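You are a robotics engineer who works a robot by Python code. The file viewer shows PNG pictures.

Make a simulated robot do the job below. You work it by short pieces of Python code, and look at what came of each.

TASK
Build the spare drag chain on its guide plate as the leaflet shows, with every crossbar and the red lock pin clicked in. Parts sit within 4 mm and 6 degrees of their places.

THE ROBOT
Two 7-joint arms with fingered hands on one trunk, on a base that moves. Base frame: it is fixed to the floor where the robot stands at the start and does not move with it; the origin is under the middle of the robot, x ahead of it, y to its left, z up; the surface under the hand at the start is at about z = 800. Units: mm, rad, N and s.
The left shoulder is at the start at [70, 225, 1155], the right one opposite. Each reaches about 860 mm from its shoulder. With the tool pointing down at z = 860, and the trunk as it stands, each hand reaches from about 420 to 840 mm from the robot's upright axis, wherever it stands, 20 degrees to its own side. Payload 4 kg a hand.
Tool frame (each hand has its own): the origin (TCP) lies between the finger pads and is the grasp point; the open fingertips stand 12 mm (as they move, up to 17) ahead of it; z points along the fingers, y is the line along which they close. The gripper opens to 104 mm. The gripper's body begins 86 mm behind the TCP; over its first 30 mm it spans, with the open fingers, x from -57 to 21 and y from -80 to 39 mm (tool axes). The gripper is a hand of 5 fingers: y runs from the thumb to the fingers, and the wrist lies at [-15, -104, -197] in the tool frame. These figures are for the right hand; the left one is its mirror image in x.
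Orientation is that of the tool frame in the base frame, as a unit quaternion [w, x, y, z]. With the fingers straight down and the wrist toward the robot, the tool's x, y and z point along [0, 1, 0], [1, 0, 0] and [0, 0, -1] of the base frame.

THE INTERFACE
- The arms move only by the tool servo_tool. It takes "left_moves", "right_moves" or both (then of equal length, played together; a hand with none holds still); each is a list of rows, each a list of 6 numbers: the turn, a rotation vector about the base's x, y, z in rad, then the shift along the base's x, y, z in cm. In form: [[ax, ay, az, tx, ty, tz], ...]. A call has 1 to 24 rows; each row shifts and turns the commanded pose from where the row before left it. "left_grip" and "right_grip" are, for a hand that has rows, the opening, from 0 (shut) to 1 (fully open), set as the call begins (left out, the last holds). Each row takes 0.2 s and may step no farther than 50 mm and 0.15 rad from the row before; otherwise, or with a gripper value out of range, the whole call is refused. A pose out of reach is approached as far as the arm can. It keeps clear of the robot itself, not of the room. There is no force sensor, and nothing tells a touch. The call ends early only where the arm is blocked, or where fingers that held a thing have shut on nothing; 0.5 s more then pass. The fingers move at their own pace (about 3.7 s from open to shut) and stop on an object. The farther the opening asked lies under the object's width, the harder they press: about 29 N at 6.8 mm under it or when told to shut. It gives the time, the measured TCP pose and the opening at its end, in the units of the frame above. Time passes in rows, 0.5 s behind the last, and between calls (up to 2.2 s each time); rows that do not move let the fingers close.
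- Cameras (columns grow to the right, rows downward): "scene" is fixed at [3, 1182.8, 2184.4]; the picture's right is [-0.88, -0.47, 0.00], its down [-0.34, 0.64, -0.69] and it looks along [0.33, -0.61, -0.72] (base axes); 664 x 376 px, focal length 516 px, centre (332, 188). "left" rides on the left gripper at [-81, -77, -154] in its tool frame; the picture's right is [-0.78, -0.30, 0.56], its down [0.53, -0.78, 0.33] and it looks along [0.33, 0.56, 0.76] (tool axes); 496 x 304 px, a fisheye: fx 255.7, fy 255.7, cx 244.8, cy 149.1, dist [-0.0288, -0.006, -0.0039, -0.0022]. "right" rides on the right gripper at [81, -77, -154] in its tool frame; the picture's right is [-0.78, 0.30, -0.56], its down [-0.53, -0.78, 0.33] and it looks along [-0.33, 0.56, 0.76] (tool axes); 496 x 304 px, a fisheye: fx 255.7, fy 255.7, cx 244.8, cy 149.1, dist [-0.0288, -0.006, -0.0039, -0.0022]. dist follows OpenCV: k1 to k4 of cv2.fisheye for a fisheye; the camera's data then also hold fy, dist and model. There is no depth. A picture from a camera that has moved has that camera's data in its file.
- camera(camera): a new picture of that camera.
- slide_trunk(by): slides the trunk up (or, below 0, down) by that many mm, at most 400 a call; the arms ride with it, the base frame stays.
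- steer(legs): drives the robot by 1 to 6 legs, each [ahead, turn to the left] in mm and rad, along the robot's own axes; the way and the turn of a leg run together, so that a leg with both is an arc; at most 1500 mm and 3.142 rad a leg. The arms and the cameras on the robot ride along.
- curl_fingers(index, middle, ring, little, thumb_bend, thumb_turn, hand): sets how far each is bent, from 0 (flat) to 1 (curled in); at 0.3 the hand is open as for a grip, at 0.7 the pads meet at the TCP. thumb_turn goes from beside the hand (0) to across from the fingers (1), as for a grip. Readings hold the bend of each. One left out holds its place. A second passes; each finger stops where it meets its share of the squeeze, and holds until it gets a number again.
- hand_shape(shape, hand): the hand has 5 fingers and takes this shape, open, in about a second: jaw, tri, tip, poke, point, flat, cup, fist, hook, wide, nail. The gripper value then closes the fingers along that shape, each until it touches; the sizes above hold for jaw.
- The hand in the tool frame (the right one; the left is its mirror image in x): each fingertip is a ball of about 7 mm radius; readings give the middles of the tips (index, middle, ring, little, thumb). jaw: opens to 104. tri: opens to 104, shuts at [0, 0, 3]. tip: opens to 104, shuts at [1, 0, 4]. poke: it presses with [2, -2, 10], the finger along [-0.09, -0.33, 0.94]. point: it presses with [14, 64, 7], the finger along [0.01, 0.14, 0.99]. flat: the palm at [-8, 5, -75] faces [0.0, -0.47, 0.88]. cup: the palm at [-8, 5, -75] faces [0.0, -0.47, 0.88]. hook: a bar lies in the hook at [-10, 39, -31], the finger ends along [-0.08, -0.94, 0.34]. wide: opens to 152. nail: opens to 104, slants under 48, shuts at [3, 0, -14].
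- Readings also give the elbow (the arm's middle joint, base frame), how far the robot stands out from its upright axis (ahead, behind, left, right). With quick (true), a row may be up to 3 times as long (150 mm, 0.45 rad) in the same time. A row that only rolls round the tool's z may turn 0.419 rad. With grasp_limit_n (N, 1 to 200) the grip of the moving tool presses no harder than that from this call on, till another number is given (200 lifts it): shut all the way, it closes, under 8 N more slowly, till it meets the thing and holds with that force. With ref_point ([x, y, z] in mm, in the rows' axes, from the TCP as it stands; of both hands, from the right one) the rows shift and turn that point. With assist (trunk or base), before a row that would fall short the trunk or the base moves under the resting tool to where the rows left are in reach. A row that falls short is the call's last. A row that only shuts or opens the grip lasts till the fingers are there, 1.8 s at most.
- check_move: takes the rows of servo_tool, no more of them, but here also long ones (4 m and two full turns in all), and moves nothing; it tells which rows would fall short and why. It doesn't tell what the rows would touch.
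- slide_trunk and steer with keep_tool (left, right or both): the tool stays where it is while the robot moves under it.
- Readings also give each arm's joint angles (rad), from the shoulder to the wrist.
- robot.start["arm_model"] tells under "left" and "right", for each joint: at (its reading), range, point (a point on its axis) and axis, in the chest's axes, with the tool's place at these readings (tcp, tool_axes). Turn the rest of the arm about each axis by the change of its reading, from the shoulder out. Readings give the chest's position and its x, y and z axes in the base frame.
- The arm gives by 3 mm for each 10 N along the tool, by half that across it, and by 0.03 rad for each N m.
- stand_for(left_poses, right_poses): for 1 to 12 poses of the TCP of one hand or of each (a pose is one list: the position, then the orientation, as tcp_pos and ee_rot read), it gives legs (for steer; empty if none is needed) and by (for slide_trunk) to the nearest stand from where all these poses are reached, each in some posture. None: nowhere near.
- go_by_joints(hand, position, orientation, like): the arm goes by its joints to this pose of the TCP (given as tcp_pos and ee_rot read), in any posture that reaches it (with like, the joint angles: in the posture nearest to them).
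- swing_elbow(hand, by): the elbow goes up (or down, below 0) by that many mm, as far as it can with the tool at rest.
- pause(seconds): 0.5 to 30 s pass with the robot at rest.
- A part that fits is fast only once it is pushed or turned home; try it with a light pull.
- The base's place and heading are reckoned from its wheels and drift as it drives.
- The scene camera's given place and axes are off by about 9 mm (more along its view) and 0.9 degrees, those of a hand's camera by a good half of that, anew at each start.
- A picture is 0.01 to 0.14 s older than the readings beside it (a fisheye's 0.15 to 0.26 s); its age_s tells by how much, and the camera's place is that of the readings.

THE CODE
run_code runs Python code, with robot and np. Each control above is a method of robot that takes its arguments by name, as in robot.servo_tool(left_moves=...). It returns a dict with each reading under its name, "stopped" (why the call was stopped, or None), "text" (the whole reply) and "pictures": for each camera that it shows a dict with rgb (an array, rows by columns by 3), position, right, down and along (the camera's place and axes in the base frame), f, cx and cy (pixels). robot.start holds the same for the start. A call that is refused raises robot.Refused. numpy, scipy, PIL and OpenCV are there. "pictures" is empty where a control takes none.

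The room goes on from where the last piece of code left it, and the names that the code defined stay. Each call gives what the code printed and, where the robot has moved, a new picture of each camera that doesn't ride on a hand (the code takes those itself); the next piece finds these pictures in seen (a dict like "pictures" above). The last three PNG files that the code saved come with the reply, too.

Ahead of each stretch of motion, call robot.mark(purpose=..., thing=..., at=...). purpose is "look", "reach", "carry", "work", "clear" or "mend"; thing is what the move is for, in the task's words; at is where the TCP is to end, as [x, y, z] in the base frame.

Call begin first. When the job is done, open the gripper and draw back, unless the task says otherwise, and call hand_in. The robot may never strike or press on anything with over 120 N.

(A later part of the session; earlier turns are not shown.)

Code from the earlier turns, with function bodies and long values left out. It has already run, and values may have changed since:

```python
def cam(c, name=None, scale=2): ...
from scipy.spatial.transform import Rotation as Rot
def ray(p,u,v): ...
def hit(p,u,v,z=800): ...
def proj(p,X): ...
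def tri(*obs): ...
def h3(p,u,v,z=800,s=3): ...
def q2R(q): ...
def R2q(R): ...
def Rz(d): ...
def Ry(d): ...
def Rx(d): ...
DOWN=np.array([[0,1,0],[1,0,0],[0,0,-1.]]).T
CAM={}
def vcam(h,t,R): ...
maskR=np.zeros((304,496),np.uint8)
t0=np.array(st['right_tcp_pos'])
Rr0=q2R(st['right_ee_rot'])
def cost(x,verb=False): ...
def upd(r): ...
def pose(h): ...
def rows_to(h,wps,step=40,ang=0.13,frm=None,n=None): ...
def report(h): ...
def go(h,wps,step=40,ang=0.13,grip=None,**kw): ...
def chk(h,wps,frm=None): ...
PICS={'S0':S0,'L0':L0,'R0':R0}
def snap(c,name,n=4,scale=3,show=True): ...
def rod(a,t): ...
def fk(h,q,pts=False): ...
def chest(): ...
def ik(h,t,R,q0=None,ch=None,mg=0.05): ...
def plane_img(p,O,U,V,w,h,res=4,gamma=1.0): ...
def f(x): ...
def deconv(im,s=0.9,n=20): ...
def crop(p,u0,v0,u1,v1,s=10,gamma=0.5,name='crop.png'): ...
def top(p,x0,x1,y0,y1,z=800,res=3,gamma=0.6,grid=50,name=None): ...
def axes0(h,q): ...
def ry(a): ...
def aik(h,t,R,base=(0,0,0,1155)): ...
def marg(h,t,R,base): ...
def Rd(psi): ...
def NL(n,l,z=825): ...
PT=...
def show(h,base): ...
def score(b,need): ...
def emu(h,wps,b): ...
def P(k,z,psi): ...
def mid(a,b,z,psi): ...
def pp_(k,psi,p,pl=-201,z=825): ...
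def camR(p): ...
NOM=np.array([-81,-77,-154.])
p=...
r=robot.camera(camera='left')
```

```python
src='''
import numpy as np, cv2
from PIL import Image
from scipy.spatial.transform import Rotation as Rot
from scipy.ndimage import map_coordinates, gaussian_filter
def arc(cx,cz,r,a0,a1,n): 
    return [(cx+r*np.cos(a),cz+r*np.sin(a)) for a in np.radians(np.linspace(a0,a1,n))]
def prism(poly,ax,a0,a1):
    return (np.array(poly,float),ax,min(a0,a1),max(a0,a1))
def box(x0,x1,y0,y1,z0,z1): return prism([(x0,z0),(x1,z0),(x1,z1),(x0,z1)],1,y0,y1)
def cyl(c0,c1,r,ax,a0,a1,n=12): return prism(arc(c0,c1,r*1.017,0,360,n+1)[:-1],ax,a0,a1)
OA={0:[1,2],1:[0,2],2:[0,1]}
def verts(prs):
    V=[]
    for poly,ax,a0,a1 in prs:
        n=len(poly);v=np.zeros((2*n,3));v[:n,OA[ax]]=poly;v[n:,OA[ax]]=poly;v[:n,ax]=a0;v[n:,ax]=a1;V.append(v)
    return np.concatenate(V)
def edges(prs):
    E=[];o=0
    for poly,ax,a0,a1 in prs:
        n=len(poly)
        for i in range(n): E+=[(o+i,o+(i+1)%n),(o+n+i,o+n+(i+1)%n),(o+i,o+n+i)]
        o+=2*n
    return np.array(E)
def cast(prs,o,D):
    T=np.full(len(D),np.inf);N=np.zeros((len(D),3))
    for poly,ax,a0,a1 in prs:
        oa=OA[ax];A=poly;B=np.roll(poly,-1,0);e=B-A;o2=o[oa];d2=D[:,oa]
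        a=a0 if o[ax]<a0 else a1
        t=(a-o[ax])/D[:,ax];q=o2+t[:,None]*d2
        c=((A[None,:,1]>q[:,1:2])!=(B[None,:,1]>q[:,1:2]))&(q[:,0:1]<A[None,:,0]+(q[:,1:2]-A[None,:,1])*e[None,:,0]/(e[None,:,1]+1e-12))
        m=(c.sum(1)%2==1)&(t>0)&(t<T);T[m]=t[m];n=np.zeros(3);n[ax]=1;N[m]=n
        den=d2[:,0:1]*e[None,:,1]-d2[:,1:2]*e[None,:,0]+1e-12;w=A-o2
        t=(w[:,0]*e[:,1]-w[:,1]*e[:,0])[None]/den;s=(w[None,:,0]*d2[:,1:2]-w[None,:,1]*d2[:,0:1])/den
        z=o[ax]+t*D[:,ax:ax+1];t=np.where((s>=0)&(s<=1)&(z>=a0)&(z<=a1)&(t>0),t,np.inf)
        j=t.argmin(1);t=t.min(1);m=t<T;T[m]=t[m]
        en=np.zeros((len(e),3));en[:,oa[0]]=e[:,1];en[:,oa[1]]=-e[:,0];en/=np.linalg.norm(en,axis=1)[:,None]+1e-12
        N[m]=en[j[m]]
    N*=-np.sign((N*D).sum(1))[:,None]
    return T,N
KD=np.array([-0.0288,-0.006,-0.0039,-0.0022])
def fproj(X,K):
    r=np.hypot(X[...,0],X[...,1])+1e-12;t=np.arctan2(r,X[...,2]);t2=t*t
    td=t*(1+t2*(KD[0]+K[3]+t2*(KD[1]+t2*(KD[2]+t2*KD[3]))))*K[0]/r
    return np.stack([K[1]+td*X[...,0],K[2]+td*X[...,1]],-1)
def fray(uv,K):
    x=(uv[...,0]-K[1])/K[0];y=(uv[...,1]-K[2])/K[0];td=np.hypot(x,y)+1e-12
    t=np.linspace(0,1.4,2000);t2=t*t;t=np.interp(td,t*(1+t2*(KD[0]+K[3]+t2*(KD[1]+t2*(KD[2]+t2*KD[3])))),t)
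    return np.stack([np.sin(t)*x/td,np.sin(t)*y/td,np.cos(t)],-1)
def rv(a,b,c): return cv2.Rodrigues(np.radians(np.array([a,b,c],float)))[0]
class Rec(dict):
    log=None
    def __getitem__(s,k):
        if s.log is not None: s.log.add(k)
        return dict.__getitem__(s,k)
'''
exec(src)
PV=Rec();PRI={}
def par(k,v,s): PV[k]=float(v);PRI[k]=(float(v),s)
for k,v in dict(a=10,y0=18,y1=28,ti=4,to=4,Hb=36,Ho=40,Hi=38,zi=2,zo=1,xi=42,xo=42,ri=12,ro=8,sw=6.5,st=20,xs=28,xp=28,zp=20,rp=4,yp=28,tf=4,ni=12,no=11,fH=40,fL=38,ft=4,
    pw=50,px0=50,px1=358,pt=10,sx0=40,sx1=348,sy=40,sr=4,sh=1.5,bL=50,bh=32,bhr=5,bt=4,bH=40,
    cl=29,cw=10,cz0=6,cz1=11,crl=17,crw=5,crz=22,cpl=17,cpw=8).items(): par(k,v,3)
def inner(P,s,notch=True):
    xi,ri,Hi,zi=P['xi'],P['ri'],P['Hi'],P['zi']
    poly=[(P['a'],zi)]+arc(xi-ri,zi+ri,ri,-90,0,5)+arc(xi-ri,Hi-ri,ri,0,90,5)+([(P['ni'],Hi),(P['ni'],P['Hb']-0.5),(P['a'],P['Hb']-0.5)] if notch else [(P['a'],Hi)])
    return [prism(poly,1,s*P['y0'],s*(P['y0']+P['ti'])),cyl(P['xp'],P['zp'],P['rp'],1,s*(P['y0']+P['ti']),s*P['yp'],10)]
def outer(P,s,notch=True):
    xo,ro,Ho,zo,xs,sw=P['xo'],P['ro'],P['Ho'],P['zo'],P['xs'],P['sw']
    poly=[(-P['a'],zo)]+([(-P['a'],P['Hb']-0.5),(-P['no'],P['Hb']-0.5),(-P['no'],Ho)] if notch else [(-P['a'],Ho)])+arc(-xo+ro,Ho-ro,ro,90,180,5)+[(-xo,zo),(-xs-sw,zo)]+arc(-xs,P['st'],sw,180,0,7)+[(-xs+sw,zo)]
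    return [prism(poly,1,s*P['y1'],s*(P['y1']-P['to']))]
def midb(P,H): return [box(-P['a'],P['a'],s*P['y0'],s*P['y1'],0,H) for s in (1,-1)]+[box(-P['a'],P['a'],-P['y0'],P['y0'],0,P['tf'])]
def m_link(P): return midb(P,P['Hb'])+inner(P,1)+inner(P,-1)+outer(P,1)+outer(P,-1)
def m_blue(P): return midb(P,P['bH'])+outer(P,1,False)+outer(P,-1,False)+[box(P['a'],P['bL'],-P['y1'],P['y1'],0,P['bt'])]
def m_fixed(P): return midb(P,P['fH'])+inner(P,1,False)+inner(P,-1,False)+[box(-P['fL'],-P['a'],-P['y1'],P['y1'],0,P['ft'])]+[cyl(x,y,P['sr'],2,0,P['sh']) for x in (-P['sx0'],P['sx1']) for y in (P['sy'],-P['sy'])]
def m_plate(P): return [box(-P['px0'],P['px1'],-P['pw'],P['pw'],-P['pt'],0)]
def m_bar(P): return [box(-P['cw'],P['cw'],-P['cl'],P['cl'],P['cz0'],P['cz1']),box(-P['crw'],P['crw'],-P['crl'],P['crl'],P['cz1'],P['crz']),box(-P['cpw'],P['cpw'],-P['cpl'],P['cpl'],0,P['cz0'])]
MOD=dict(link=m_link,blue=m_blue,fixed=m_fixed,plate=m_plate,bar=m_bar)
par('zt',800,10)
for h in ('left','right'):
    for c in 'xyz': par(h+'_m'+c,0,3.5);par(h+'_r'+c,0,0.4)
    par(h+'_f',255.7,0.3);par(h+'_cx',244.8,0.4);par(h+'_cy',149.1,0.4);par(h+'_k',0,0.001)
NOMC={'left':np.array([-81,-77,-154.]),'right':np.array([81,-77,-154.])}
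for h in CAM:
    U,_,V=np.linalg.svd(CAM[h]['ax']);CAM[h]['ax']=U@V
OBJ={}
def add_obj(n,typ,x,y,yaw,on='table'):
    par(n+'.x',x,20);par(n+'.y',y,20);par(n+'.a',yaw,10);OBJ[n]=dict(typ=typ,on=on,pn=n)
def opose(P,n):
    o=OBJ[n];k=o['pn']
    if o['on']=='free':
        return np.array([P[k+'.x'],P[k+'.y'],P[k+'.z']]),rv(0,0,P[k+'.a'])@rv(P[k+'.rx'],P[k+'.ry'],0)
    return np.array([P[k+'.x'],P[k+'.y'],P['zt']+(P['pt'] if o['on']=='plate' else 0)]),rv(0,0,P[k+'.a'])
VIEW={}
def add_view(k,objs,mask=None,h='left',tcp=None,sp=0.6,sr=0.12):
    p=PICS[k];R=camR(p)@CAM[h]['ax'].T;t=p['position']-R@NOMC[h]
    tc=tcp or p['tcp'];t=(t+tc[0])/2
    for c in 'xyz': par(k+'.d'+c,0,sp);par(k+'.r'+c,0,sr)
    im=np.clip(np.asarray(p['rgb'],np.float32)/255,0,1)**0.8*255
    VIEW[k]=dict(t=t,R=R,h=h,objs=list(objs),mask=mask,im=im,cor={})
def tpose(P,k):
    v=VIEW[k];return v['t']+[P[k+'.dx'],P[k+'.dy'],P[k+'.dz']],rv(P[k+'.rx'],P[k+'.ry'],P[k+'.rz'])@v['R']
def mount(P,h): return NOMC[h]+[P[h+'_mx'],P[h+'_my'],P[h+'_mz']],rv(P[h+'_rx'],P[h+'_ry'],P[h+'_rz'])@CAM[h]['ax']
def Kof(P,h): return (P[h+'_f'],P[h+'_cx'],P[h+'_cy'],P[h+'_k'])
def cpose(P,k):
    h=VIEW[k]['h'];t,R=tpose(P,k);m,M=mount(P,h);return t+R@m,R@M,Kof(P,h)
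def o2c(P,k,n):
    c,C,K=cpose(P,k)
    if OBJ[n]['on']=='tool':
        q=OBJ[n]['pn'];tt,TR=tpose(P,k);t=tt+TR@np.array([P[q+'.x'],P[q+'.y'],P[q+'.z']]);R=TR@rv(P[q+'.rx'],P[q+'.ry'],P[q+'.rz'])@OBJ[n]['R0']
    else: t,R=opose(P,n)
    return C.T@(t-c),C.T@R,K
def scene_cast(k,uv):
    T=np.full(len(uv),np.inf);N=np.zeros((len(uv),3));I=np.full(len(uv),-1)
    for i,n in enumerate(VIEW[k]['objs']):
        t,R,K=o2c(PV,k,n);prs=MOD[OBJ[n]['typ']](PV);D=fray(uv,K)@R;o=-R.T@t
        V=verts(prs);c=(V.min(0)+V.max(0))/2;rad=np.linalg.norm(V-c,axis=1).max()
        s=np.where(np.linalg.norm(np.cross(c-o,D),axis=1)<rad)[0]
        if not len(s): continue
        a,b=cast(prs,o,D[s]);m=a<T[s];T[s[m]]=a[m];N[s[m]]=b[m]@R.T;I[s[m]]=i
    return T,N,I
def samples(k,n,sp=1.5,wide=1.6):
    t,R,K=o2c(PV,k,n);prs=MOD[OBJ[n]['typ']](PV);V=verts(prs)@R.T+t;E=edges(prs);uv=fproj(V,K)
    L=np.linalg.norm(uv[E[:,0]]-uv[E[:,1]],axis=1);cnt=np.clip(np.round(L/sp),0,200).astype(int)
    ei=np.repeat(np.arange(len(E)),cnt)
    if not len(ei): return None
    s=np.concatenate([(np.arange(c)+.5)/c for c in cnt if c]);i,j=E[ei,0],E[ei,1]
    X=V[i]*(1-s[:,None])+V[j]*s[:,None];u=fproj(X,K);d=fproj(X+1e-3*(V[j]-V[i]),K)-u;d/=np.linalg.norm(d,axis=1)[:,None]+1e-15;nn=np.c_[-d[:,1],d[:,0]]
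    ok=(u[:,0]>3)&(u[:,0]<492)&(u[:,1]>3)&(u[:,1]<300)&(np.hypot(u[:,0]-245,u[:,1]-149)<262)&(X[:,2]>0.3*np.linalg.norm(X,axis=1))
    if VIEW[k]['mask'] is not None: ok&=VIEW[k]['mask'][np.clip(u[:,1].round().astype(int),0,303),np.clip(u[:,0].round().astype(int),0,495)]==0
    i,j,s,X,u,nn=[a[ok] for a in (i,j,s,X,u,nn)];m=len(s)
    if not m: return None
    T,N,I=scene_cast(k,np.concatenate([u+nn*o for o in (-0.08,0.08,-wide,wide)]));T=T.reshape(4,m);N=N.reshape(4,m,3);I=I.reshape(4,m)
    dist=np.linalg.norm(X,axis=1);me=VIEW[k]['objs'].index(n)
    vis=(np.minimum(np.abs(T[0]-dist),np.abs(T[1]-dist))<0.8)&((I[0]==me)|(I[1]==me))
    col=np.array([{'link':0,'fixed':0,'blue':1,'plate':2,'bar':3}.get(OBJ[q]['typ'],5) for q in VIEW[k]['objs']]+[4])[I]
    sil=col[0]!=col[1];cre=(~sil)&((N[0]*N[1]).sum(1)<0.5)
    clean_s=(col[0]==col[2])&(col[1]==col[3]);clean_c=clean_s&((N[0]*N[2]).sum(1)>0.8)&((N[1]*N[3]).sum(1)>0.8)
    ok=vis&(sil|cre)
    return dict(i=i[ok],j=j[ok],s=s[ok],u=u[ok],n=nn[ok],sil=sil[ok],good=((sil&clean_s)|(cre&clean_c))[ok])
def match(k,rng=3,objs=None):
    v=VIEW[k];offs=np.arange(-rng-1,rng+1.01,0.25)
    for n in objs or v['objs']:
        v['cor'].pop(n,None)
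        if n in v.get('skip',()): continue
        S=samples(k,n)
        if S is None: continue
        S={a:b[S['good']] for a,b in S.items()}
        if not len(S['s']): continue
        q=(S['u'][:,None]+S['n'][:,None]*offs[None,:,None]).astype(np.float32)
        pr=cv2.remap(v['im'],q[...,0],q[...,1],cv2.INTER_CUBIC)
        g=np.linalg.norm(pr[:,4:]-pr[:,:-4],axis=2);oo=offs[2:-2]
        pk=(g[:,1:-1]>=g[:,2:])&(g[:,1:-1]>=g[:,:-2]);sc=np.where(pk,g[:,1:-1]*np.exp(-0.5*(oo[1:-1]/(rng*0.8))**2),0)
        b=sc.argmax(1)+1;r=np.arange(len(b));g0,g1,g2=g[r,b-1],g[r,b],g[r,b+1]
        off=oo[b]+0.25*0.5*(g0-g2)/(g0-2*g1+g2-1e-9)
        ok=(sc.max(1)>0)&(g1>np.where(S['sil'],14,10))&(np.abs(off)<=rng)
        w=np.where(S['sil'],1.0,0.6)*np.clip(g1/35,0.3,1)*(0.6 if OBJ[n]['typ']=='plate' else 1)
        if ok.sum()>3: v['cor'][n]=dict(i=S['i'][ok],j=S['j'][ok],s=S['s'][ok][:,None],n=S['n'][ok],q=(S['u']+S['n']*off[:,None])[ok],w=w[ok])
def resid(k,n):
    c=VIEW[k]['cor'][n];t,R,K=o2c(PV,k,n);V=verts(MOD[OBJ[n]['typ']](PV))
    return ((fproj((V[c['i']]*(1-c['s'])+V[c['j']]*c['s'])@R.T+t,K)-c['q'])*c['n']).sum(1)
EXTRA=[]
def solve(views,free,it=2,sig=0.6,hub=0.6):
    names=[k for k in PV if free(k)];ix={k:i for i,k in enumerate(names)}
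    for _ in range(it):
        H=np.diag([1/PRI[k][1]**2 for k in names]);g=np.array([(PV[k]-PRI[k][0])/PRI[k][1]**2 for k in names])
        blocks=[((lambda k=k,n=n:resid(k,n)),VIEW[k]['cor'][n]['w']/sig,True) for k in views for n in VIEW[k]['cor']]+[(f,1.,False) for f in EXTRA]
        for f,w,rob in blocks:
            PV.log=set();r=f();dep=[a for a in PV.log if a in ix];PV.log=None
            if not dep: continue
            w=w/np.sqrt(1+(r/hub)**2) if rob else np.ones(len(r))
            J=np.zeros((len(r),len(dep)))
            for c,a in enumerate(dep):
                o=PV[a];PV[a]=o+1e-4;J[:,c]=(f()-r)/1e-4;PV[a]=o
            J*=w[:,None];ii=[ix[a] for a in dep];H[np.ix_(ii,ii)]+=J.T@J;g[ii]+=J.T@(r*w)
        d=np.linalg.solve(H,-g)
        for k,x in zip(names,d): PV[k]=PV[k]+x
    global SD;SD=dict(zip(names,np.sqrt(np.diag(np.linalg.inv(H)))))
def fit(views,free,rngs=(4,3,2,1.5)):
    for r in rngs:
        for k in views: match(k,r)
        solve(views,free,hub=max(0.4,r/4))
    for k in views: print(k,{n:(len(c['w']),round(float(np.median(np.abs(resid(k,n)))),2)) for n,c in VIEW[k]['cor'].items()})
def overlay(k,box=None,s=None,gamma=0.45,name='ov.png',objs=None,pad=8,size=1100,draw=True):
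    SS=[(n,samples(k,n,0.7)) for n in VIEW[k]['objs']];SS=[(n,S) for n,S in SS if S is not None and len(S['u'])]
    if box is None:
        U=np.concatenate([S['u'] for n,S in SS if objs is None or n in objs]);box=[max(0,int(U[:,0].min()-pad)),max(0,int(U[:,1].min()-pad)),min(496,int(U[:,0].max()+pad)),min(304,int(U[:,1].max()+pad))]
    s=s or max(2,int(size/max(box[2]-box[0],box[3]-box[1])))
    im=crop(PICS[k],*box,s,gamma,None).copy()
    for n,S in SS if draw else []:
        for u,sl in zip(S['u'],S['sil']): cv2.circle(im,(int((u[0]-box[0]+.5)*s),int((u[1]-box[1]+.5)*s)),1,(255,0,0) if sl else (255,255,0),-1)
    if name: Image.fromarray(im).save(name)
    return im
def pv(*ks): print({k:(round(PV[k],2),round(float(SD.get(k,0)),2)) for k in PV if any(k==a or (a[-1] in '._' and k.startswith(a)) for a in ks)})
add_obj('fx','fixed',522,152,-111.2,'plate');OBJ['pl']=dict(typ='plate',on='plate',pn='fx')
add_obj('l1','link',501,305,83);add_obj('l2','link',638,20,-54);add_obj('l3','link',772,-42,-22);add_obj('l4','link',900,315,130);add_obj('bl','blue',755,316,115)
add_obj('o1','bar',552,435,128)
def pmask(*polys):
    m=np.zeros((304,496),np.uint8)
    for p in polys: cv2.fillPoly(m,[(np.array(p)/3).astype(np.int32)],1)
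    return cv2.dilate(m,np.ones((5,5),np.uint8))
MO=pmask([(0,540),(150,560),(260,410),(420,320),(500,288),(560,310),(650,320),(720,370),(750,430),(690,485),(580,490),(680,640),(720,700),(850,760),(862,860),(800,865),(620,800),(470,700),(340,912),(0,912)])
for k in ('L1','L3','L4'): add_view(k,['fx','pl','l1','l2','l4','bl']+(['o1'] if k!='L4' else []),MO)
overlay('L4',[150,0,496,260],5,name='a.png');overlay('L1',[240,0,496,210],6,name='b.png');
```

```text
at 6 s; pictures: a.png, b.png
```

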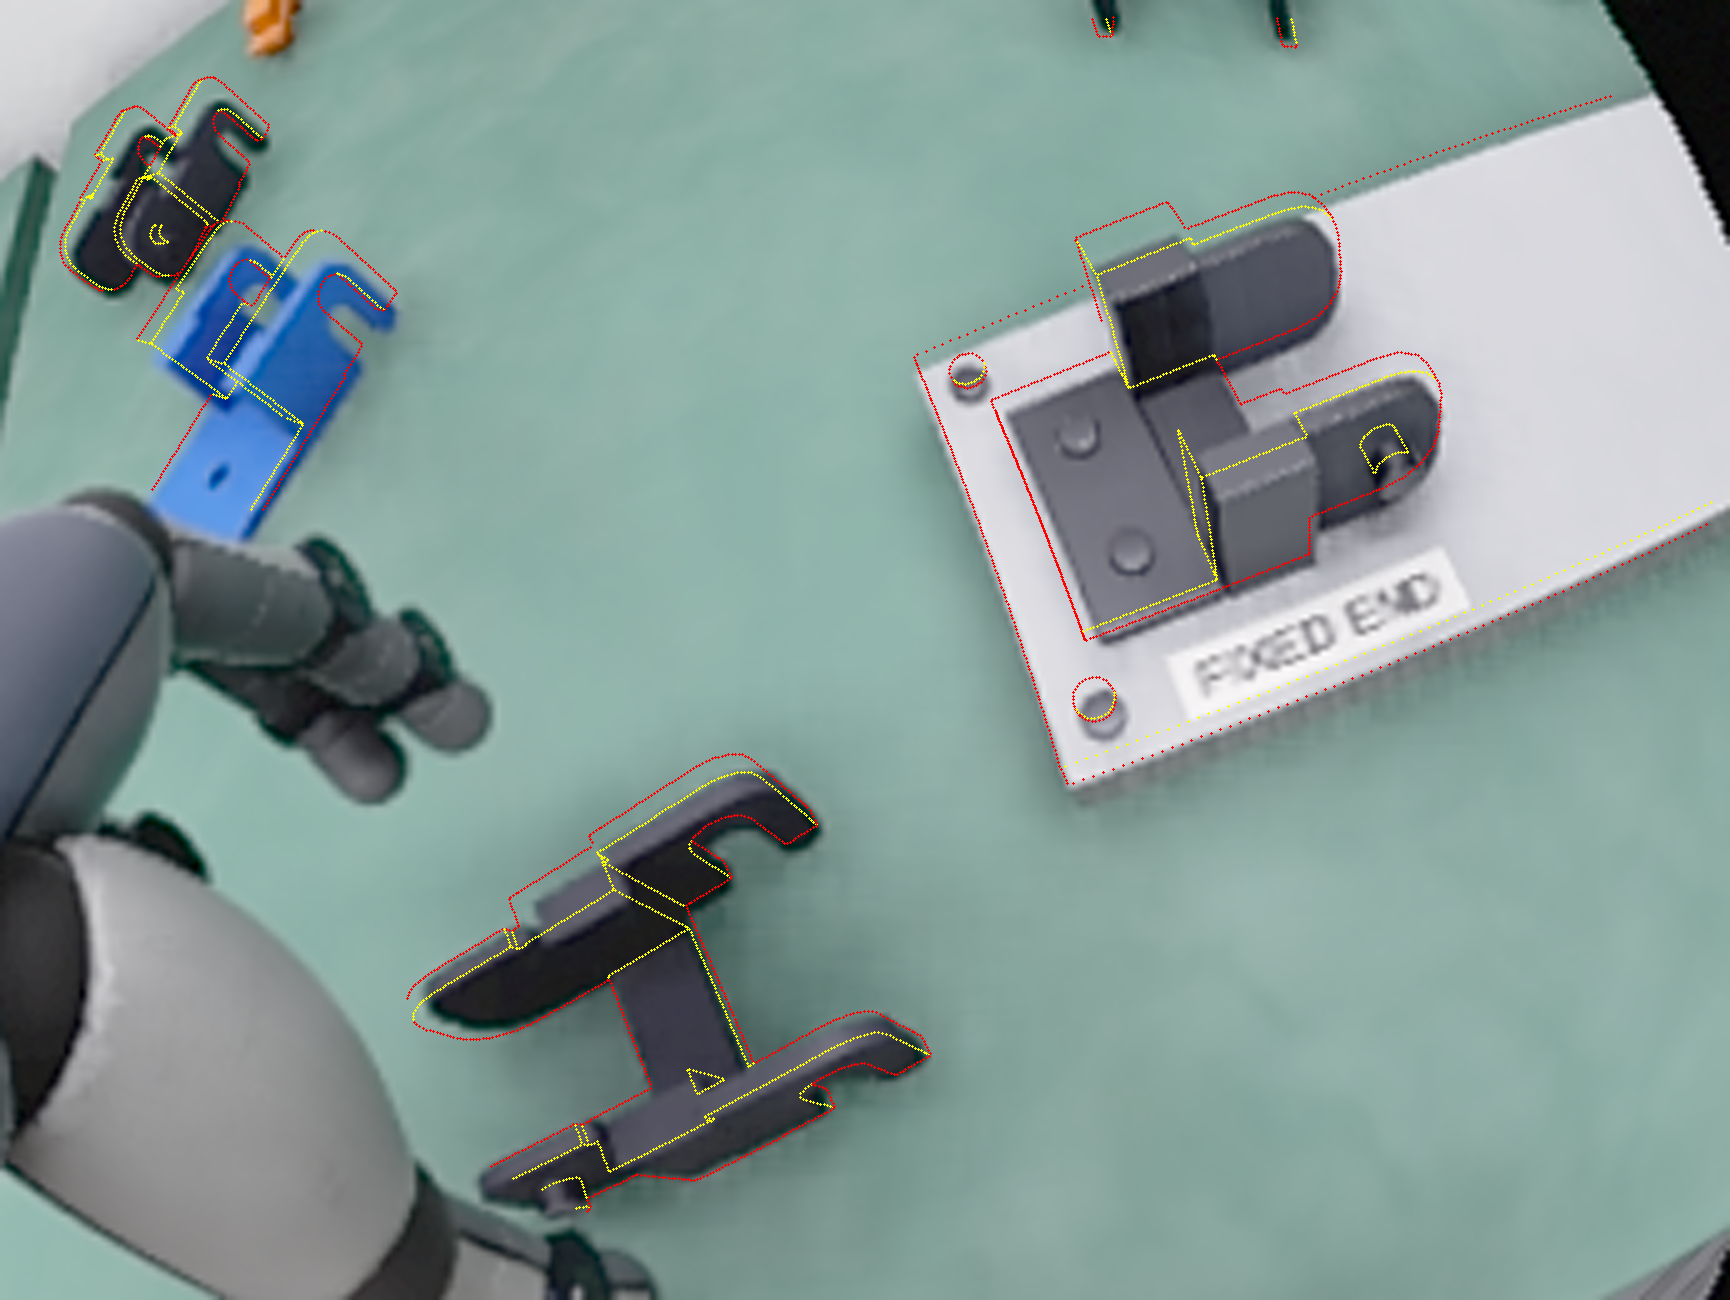

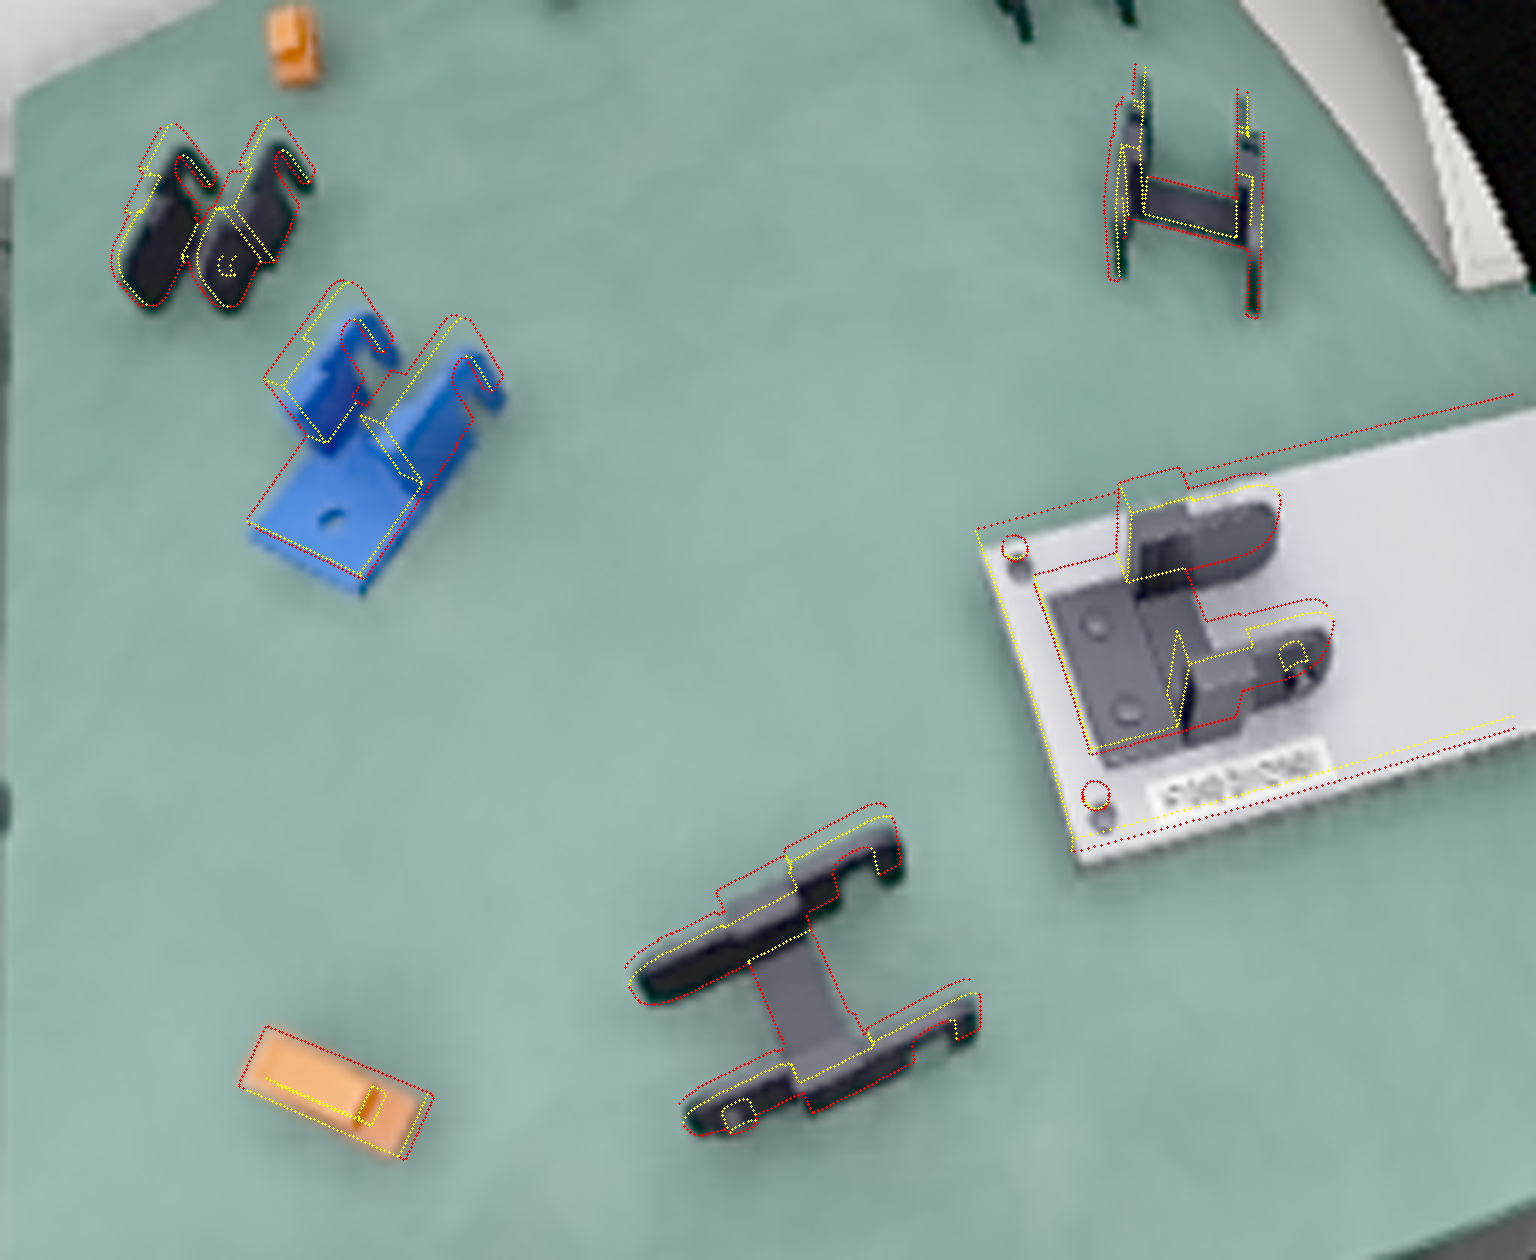

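```python
import time
for k,v in dict(Hb=31,Ho=36,Hi=35,fH=36,bH=36,zp=18,st=18,xi=41,xo=41,fL=36).items(): par(k,v,3)
PV['fx.x']=518;PV['bl.x']=750;PV['l1.x']=499
MR=cv2.dilate(maskR,np.ones((5,5),np.uint8))
add_obj('o3','bar',935,92,25);add_obj('o4','bar',903,-68,-25);add_obj('o2','bar',990,228,62)
add_view('R0',['fx','pl','l2','l3','bl','o3','o4'],MR,'right',tcp=(t0,Rr0))
DIM=[k for k in PV if '.' not in k and '_' not in k and k!='zt']
T0=time.time()
fit(['L1','L3','L4','R0'],lambda k:k not in DIM,(6,5,4))
fit(['L1','L3','L4','R0'],lambda k:True,(3,2,2,1.5,1.5))
print(time.time()-T0)
pv(*DIM,'zt');pv('left_','right_');pv('fx.','l1.','l2.','l3.','l4.','bl.');pv('L1.','L3.','L4.')
overlay('L4',[150,0,496,260],5,name='a.png');overlay('R0',[0,0,260,304],5,name='b.png');
```

```text
L1 {'fx': (219, 0.27), 'pl': (112, 0.76), 'l1': (251, 0.43), 'l2': (113, 0.71), 'l4': (121, 0.21), 'bl': (152, 0.38), 'o1': (67, 0.79)}
L3 {'fx': (293, 0.31), 'pl': (144, 1.13), 'l1': (297, 0.34), 'l2': (103, 0.52), 'l4': (119, 0.22), 'bl': (169, 0.44), 'o1': (56, 0.66)}
L4 {'fx': (404, 0.42), 'pl': (211, 1.06), 'l1': (409, 0.46), 'l2': (11, 0.77), 'l4': (131, 0.32), 'bl': (163, 0.61)}
R0 {'fx': (151, 0.34), 'pl': (315, 0.31), 'l2': (216, 0.81), 'l3': (129, 0.46), 'bl': (136, 0.51), 'o3': (47, 0.52), 'o4': (50, 0.58)}
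L1 {'fx': (202, 0.11), 'pl': (107, 0.17), 'l1': (247, 0.15), 'l2': (106, 0.16), 'l4': (118, 0.17), 'bl': (168, 0.19), 'o1': (62, 0.18)}
L3 {'fx': (286, 0.12), 'pl': (121, 0.16), 'l1': (299, 0.14), 'l2': (82, 0.16), 'l4': (117, 0.16), 'bl': (172, 0.21), 'o1': (51, 0.19)}
L4 {'fx': (411, 0.15), 'pl': (173, 0.18), 'l1': (399, 0.16), 'l2': (11, 0.16), 'l4': (118, 0.13), 'bl': (166, 0.23)}
R0 {'fx': (169, 0.19), 'pl': (315, 0.09), 'l2': (194, 0.24), 'l3': (116, 0.22), 'bl': (135, 0.2), 'o3': (47, 0.19), 'o4': (54, 0.21)}
5.837053298950195
{'a': (np.float64(9.43), 0.07), 'y0': (np.float64(18.03), 0.09), 'y1': (np.float64(27.57), 0.12), 'ti': (np.float64(4.12), 0.1), 'to': (np.float64(4.81), 0.1), 'Hb': (np.float64(29.44), 0.27), 'Ho': (np.float64(34.1), 0.25), 'Hi': (np.float64(34.23), 0.23), 'zi': (np.float64(0.45), 0.21), 'zo': (np.float64(0.83), 0.25), 'xi': (np.float64(39.73), 0.22), 'xo': (np.float64(42.39), 0.22), 'ri': (np.float64(11.27), 0.45), 'ro': (np.float64(9.18), 0.61), 'sw': (np.float64(6.06), 0.11), 'st': (np.float64(16.7), 0.34), 'xs': (np.float64(27.8), 0.18), 'xp': (np.float64(26.79), 0.28), 'zp': (np.float64(17.94), 0.51), 'rp': (np.float64(3.63), 0.23), 'yp': (np.float64(27.87), 0.24), 'tf': (np.float64(3.43), 0.28), 'ni': (np.float64(10.08), 0.32), 'no': (np.float64(9.28), 0.38), 'fH': (np.float64(34.31), 0.26), 'fL': (np.float64(36.06), 0.2), 'ft': (np.float64(3.84), 0.26), 'pw': (np.float64(50.34), 0.22), 'px0': (np.float64(50.21), 0.27), 'px1': (np.float64(358.0), 3.0), 'pt': (np.float64(13.71), 0.38), 'sx0': (np.float64(40.09), 0.22), 'sx1': (np.float64(342.44), 1.53), 'sy': (np.float64(40.19), 0.2), 'sr': (np.float64(4.52), 0.11), 'sh': (np.float64(1.65), 0.45), 'bL': (np.float64(50.21), 0.5), 'bh': (np.float64(32.0), 3.0), 'bhr': (np.float64(5.0), 3.0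), 'bt': (np.float64(5.24), 0.28), 'bH': (np.float64(34.77), 0.31), 'cl': (np.float64(27.47), 0.38), 'cw': (np.float64(9.09), 0.2), 'cz0': (np.float64(8.06), 1.23), 'cz1': (np.float64(10.56), 1.19), 'crl': (np.float64(16.43), 0.43), 'crw': (np.float64(7.74), 0.34), 'crz': (np.float64(19.2), 1.17), 'cpl': (np.float64(18.48), 1.93), 'cpw': (np.float64(4.65), 1.3), 'zt': (np.float64(797.74), 2.79)}
{'left_mx': (np.float64(3.22), 2.36), 'left_rx': (np.float64(-0.83), 0.13), 'left_my': (np.float64(-0.4), 2.36), 'left_ry': (np.float64(-0.9), 0.13), 'left_mz': (np.float64(3.16), 2.49), 'left_rz': (np.float64(0.32), 0.25), 'left_f': (np.float64(255.56), 0.27), 'left_cx': (np.float64(244.9), 0.37), 'left_cy': (np.float64(149.62), 0.37), 'left_k': (np.float64(-0.0), 0.0), 'right_mx': (np.float64(-0.31), 2.42), 'right_rx': (np.float64(-0.03), 0.2), 'right_my': (np.float64(1.63), 2.44), 'right_ry': (np.float64(-0.05), 0.19), 'right_mz': (np.float64(-3.12), 2.52), 'right_rz': (np.float64(-0.19), 0.26), 'right_f': (np.float64(255.61), 0.29), 'right_cx': (np.float64(244.81), 0.38), 'right_cy': (np.float64(149.22), 0.38), 'right_k': (np.float64(0.0), 0.0)}
{'fx.x': (np.float64(521.33), 2.35), 'fx.y': (np.float64(150.51), 2.35), 'fx.a': (np.float64(-110.95), 0.25), 'l1.x': (np.float64(505.47), 2.45), 'l1.y': (np.float64(302.58), 2.44), 'l1.a': (np.float64(80.91), 0.26), 'l2.x': (np.float64(647.88), 2.58), 'l2.y': (np.float64(8.54), 2.58), 'l2.a': (np.float64(-53.49), 0.33), 'l3.x': (np.float64(782.18), 3.0), 'l3.y': (np.float64(-52.6), 2.92), 'l3.a': (np.float64(-24.8), 0.51), 'l4.x': (np.float64(908.75), 3.31), 'l4.y': (np.float64(311.93), 3.24), 'l4.a': (np.float64(129.08), 0.38), 'bl.x': (np.float64(756.67), 2.85), 'bl.y': (np.float64(314.1), 2.85), 'bl.a': (np.float64(113.4), 0.32)}
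{'L1.dx': (np.float64(0.01), 0.46), 'L1.rx': (np.float64(0.0), 0.08), 'L1.dy': (np.float64(0.32), 0.47), 'L1.ry': (np.float64(0.04), 0.08), 'L1.dz': (np.float64(-0.25), 0.52), 'L1.rz': (np.float64(0.13), 0.07), 'L3.dx': (np.float64(-1.05), 0.36), 'L3.rx': (np.float64(0.02), 0.08), 'L3.dy': (np.float64(0.96), 0.38), 'L3.ry': (np.float64(0.06), 0.08), 'L3.dz': (np.float64(0.13), 0.4), 'L3.rz': (np.float64(0.08), 0.07), 'L4.dx': (np.float64(0.94), 0.43), 'L4.rx': (np.float64(-0.13), 0.08), 'L4.dy': (np.float64(-1.25), 0.43), 'L4.ry': (np.float64(-0.17), 0.08), 'L4.dz': (np.float64(0.03), 0.49), 'L4.rz': (np.float64(-0.24), 0.07)}
at 6 s; pictures: a.png, b.png
```

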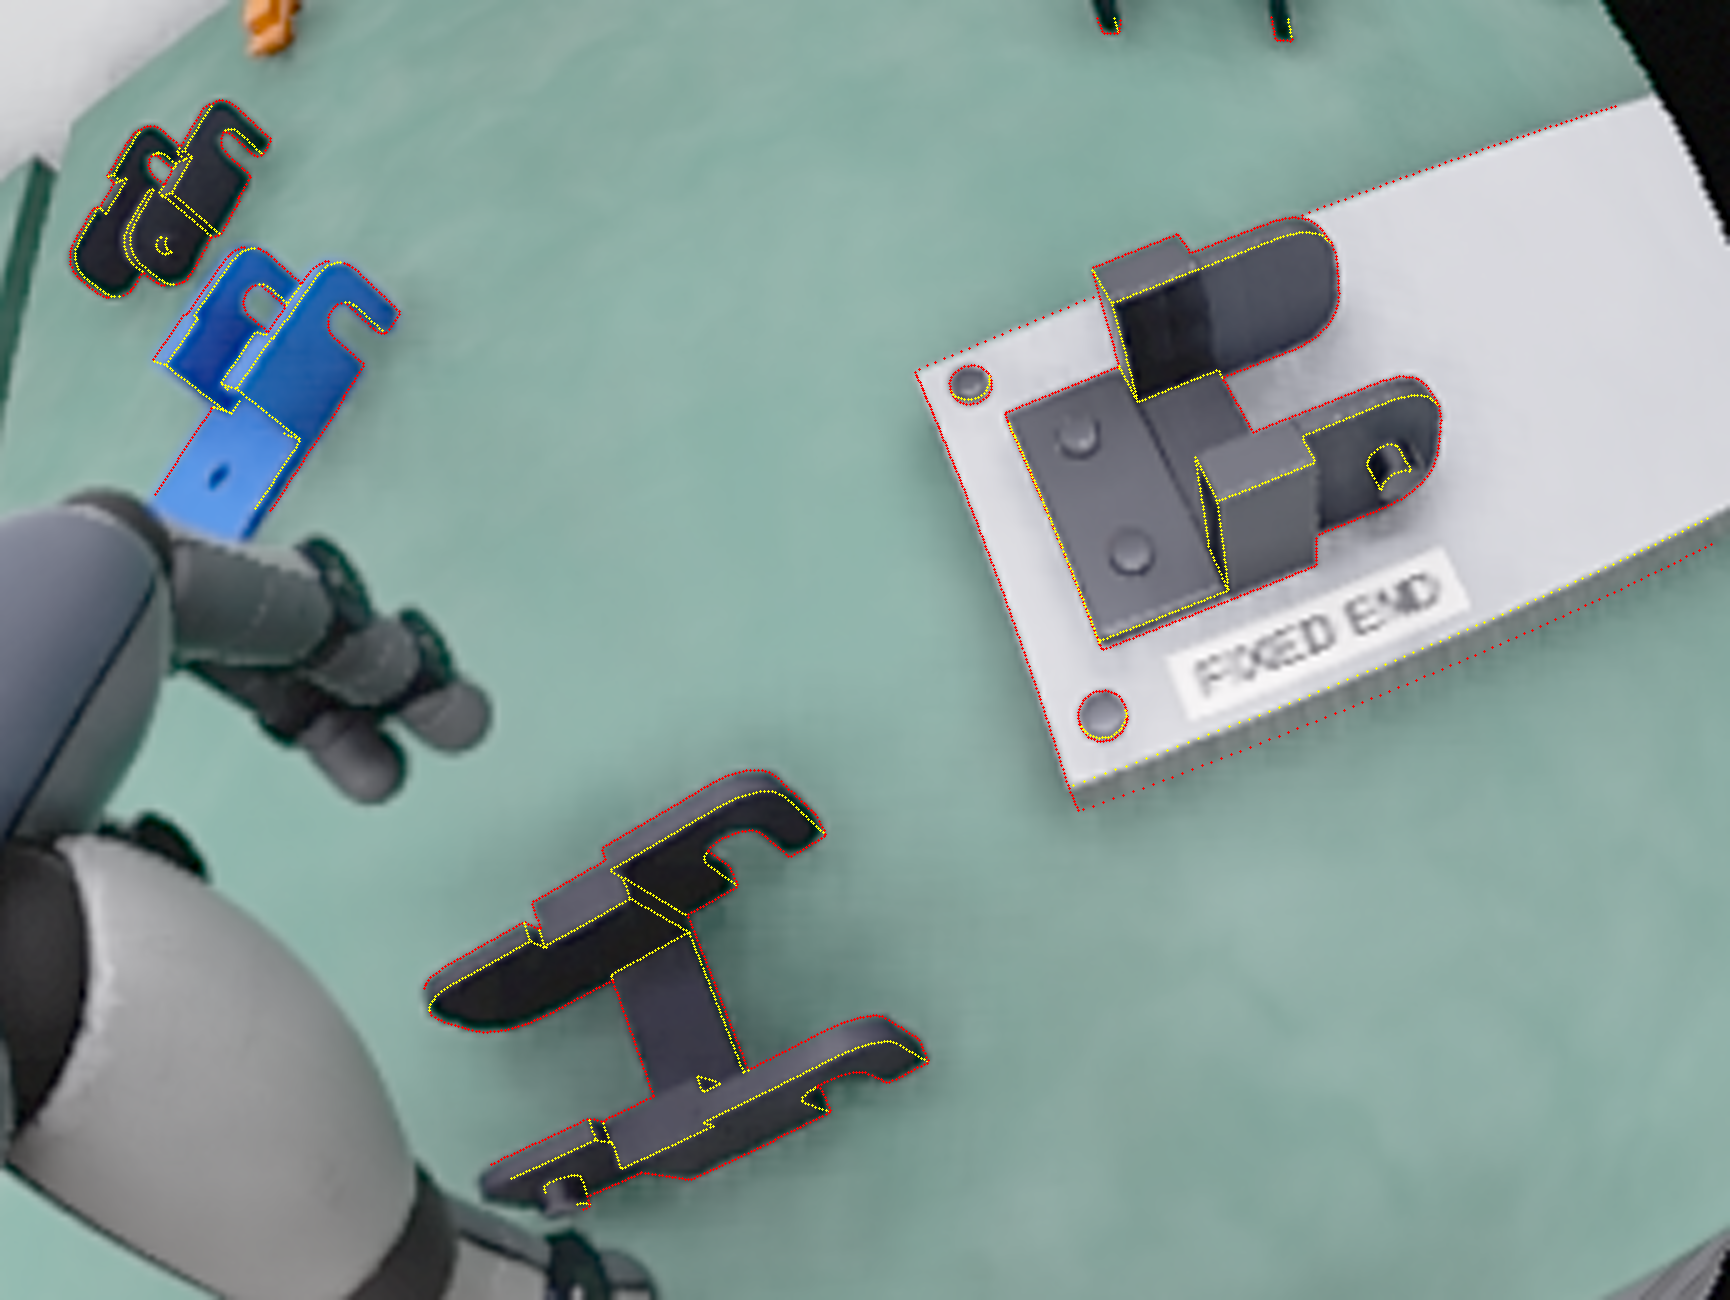

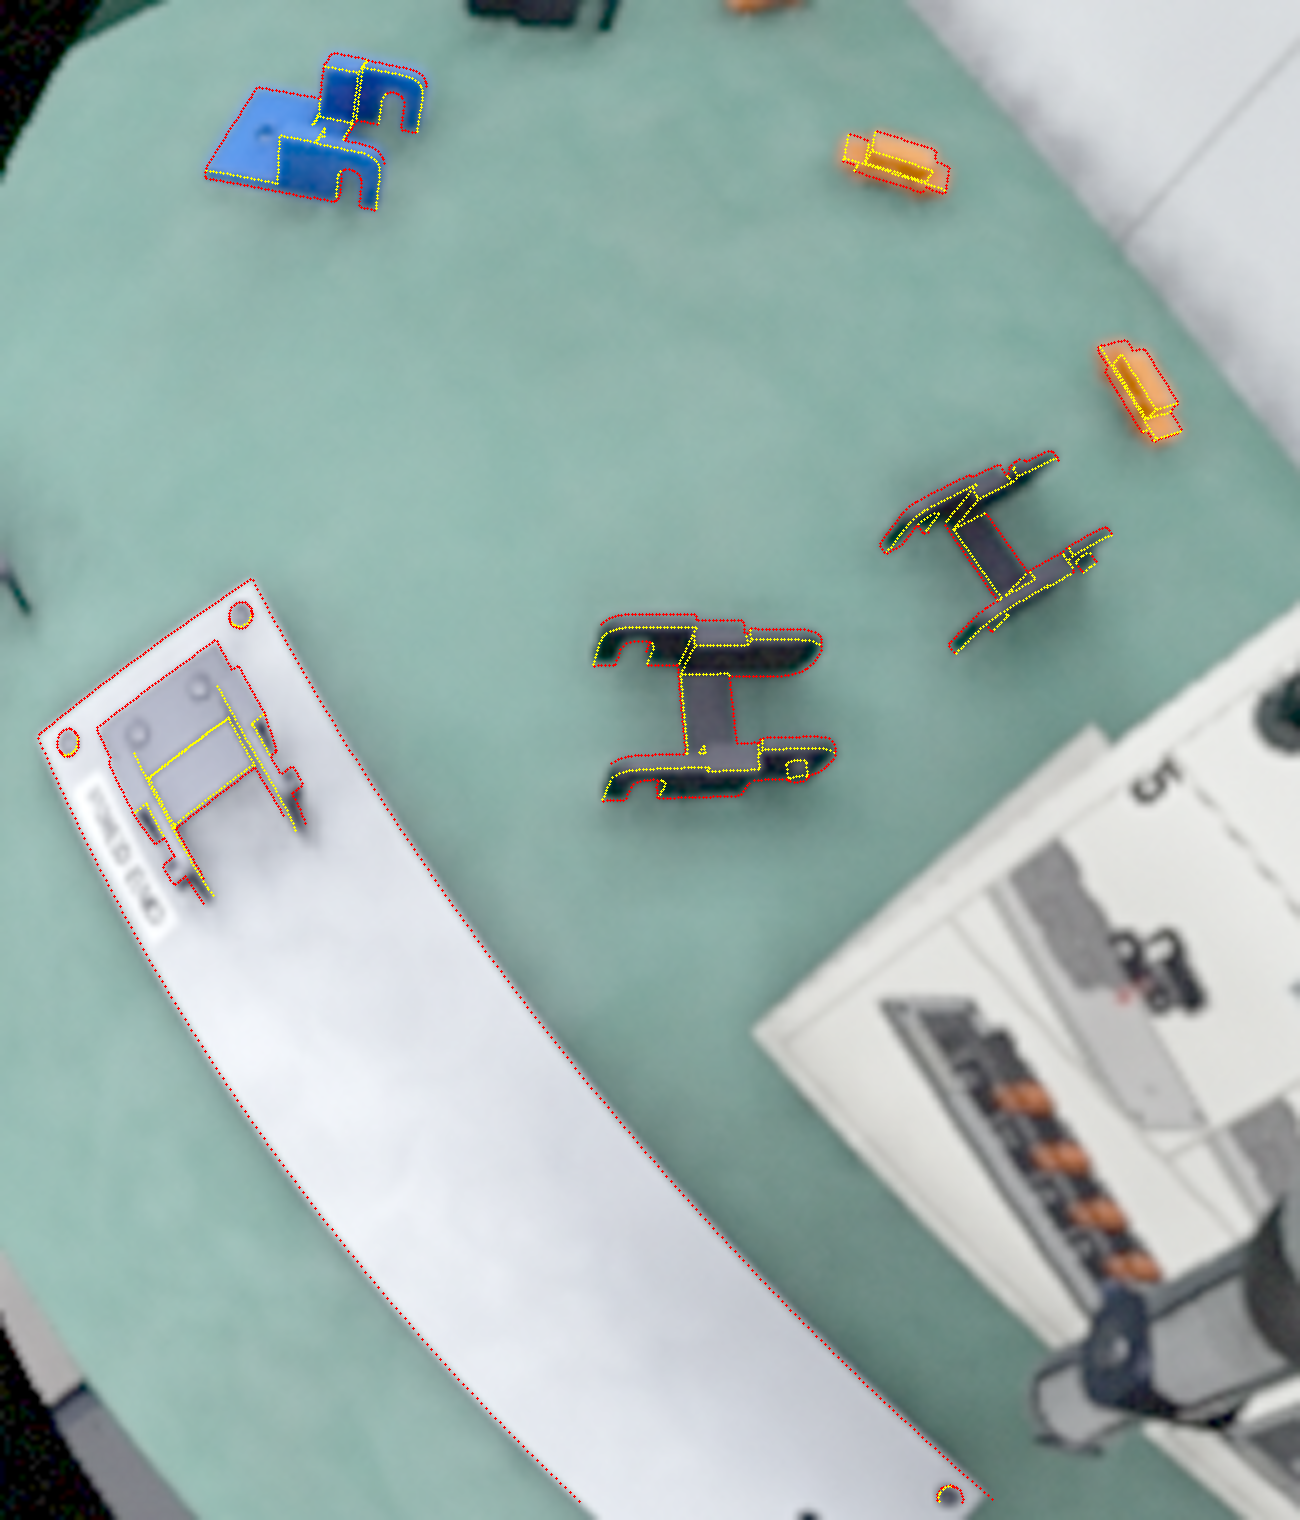

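```python
def pv(*ks): print(', '.join('%s=%.2f(%.2f)'%(k,PV[k],SD.get(k,0)) for k in PV if any(k==a or (a[-1] in '._' and k.startswith(a)) for a in ks)))
def setcmd(k,t,R,w=0.6):
    v=VIEW[k];v['t']=v['t']*(1-w)+np.array(t)*w;v['R']=Rot.from_rotvec(w*Rot.from_matrix(R@v['R'].T).as_rotvec()).as_matrix()@v['R']
setcmd('L3',[482,345,955],Rd(-4));setcmd('L4',[499,305,875],Rd(-7))
par('px1',352,3)
def tipov(k,box,s=12,name='a.png',h='left',tips=None):
    m,M=mount(PV,h);K=Kof(PV,h);im=crop(PICS[k],*box,s,0.5,None).copy()
    for q in (PICS[k]['tips'] if tips is None else tips):
        X=M.T@(np.array(q)-m);d=np.linalg.norm(X);a=np.cross(X,[0,1,0]);a/=np.linalg.norm(a);b=np.cross(X/d,a)
        for th in np.radians(np.arange(0,360,8)):
            u=fproj(X+7.3*(a*np.cos(th)+b*np.sin(th)),K);cv2.circle(im,(int((u[0]-box[0]+.5)*s),int((u[1]-box[1]+.5)*s)),1,(255,0,0),-1)
    Image.fromarray(im).save(name)
fit(['L1','L3','L4','R0'],lambda k:True,(1.5,1.5))
pv('left_','zt','l1.','fx.','y1','px1','sx1')
tipov('L3',[190,100,300,290],8)
```

```text
L1 {'fx': (202, 0.13), 'pl': (106, 0.15), 'l1': (248, 0.15), 'l2': (105, 0.16), 'l4': (118, 0.18), 'bl': (165, 0.17), 'o1': (62, 0.18)}
L3 {'fx': (285, 0.13), 'pl': (123, 0.15), 'l1': (298, 0.14), 'l2': (82, 0.16), 'l4': (118, 0.17), 'bl': (174, 0.2), 'o1': (58, 0.23)}
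L4 {'fx': (413, 0.15), 'pl': (174, 0.19), 'l1': (399, 0.15), 'l2': (11, 0.11), 'l4': (119, 0.12), 'bl': (166, 0.22)}
R0 {'fx': (170, 0.19), 'pl': (316, 0.1), 'l2': (198, 0.24), 'l3': (118, 0.2), 'bl': (122, 0.18), 'o3': (47, 0.18), 'o4': (54, 0.25)}
y1=27.63(0.11), px1=352.12(1.67), sx1=342.93(1.41), zt=797.12(2.74), left_mx=2.51(2.35), left_rx=-0.77(0.12), left_my=-1.13(2.36), left_ry=-0.90(0.13), left_mz=2.97(2.49), left_rz=0.17(0.25), left_f=255.58(0.27), left_cx=244.89(0.37), left_cy=149.56(0.37), left_k=-0.00(0.00), fx.x=520.90(2.35), fx.y=149.96(2.35), fx.a=-110.89(0.25), l1.x=504.85(2.44), l1.y=302.20(2.43), l1.a=80.95(0.26)
at 6 s; pictures: a.png
```

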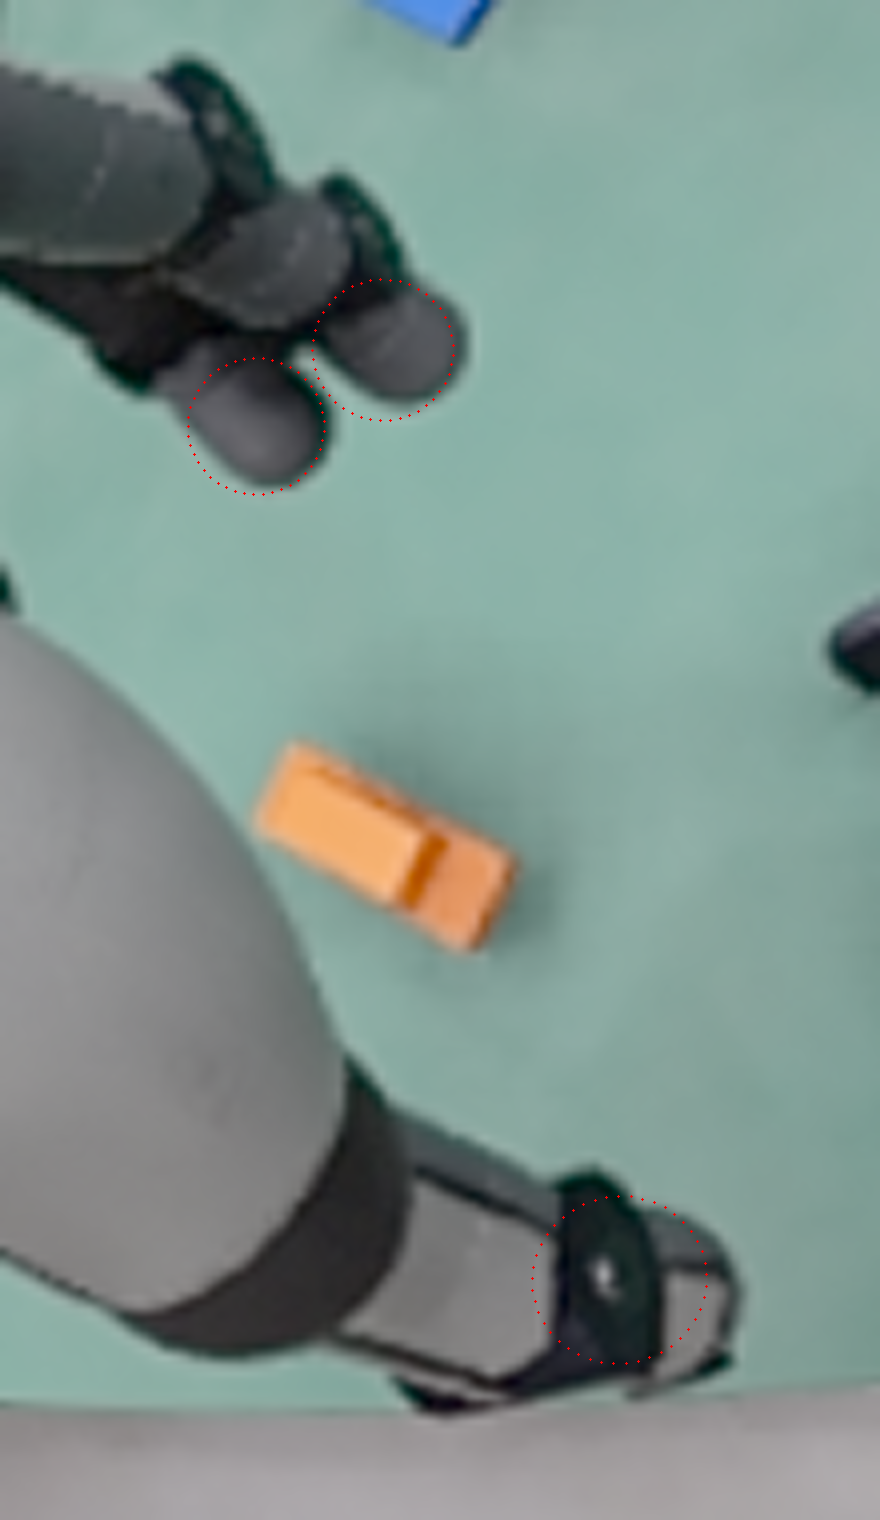

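```python
def tipcon(h,tips,uvs,sg):
    tips=np.array(tips,float);uvs=np.array(uvs,float);sg=np.array(sg,float)[:,None]
    def f():
        m,M=mount(PV,h);return ((fproj((tips-m)@M,Kof(PV,h))-uvs)/sg).ravel()
    return f
EXTRA.append(tipcon('left',[(-8.3,48.4,4.1),(8.7,49,4.0),(0,-48.9,3.1)],[(240.1,142.1),(223.4,152.6),(272,260.8)],[1,1,2]))
fit(['L1','L3','L4','R0'],lambda k:True,(1.5,1.5))
pv('left_','zt','l1.','fx.','y1','px1','sx1');pv('right_','L4.');print(EXTRA[0]())
```

```text
L1 {'fx': (202, 0.12), 'pl': (106, 0.14), 'l1': (247, 0.16), 'l2': (104, 0.16), 'l4': (119, 0.19), 'bl': (162, 0.17), 'o1': (62, 0.17)}
L3 {'fx': (286, 0.11), 'pl': (122, 0.14), 'l1': (299, 0.14), 'l2': (81, 0.16), 'l4': (116, 0.16), 'bl': (174, 0.2), 'o1': (59, 0.22)}
L4 {'fx': (413, 0.15), 'pl': (174, 0.18), 'l1': (401, 0.16), 'l2': (11, 0.11), 'l4': (119, 0.14), 'bl': (166, 0.23)}
R0 {'fx': (169, 0.19), 'pl': (316, 0.09), 'l2': (196, 0.24), 'l3': (119, 0.21), 'bl': (124, 0.2), 'o3': (47, 0.17), 'o4': (53, 0.2)}
y1=27.63(0.11), px1=352.37(1.67), sx1=343.28(1.39), zt=796.73(1.96), left_mx=4.81(1.04), left_rx=-0.76(0.12), left_my=-0.02(1.16), left_ry=-0.91(0.12), left_mz=3.04(1.55), left_rz=0.20(0.22), left_f=255.58(0.27), left_cx=244.90(0.37), left_cy=149.56(0.37), left_k=0.00(0.00), fx.x=522.19(1.42), fx.y=151.95(0.97), fx.a=-110.91(0.23), l1.x=506.16(1.30), l1.y=304.38(0.92), l1.a=80.89(0.24)
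right_mx=0.55(1.68), right_rx=-0.01(0.19), right_my=2.61(1.94), right_ry=-0.03(0.19), right_mz=-3.21(1.83), right_rz=-0.24(0.24), right_f=255.62(0.29), right_cx=244.83(0.38), right_cy=149.21(0.38), right_k=0.00(0.00), L4.dx=0.29(0.41), L4.rx=-0.14(0.08), L4.dy=-0.65(0.41), L4.ry=-0.13(0.08), L4.dz=-0.09(0.47), L4.rz=-0.20(0.07)
[-0.347  0.269  0.533  0.047 -0.807 -0.516]
at 6 s; pictures: none, as the robot has not moved
```

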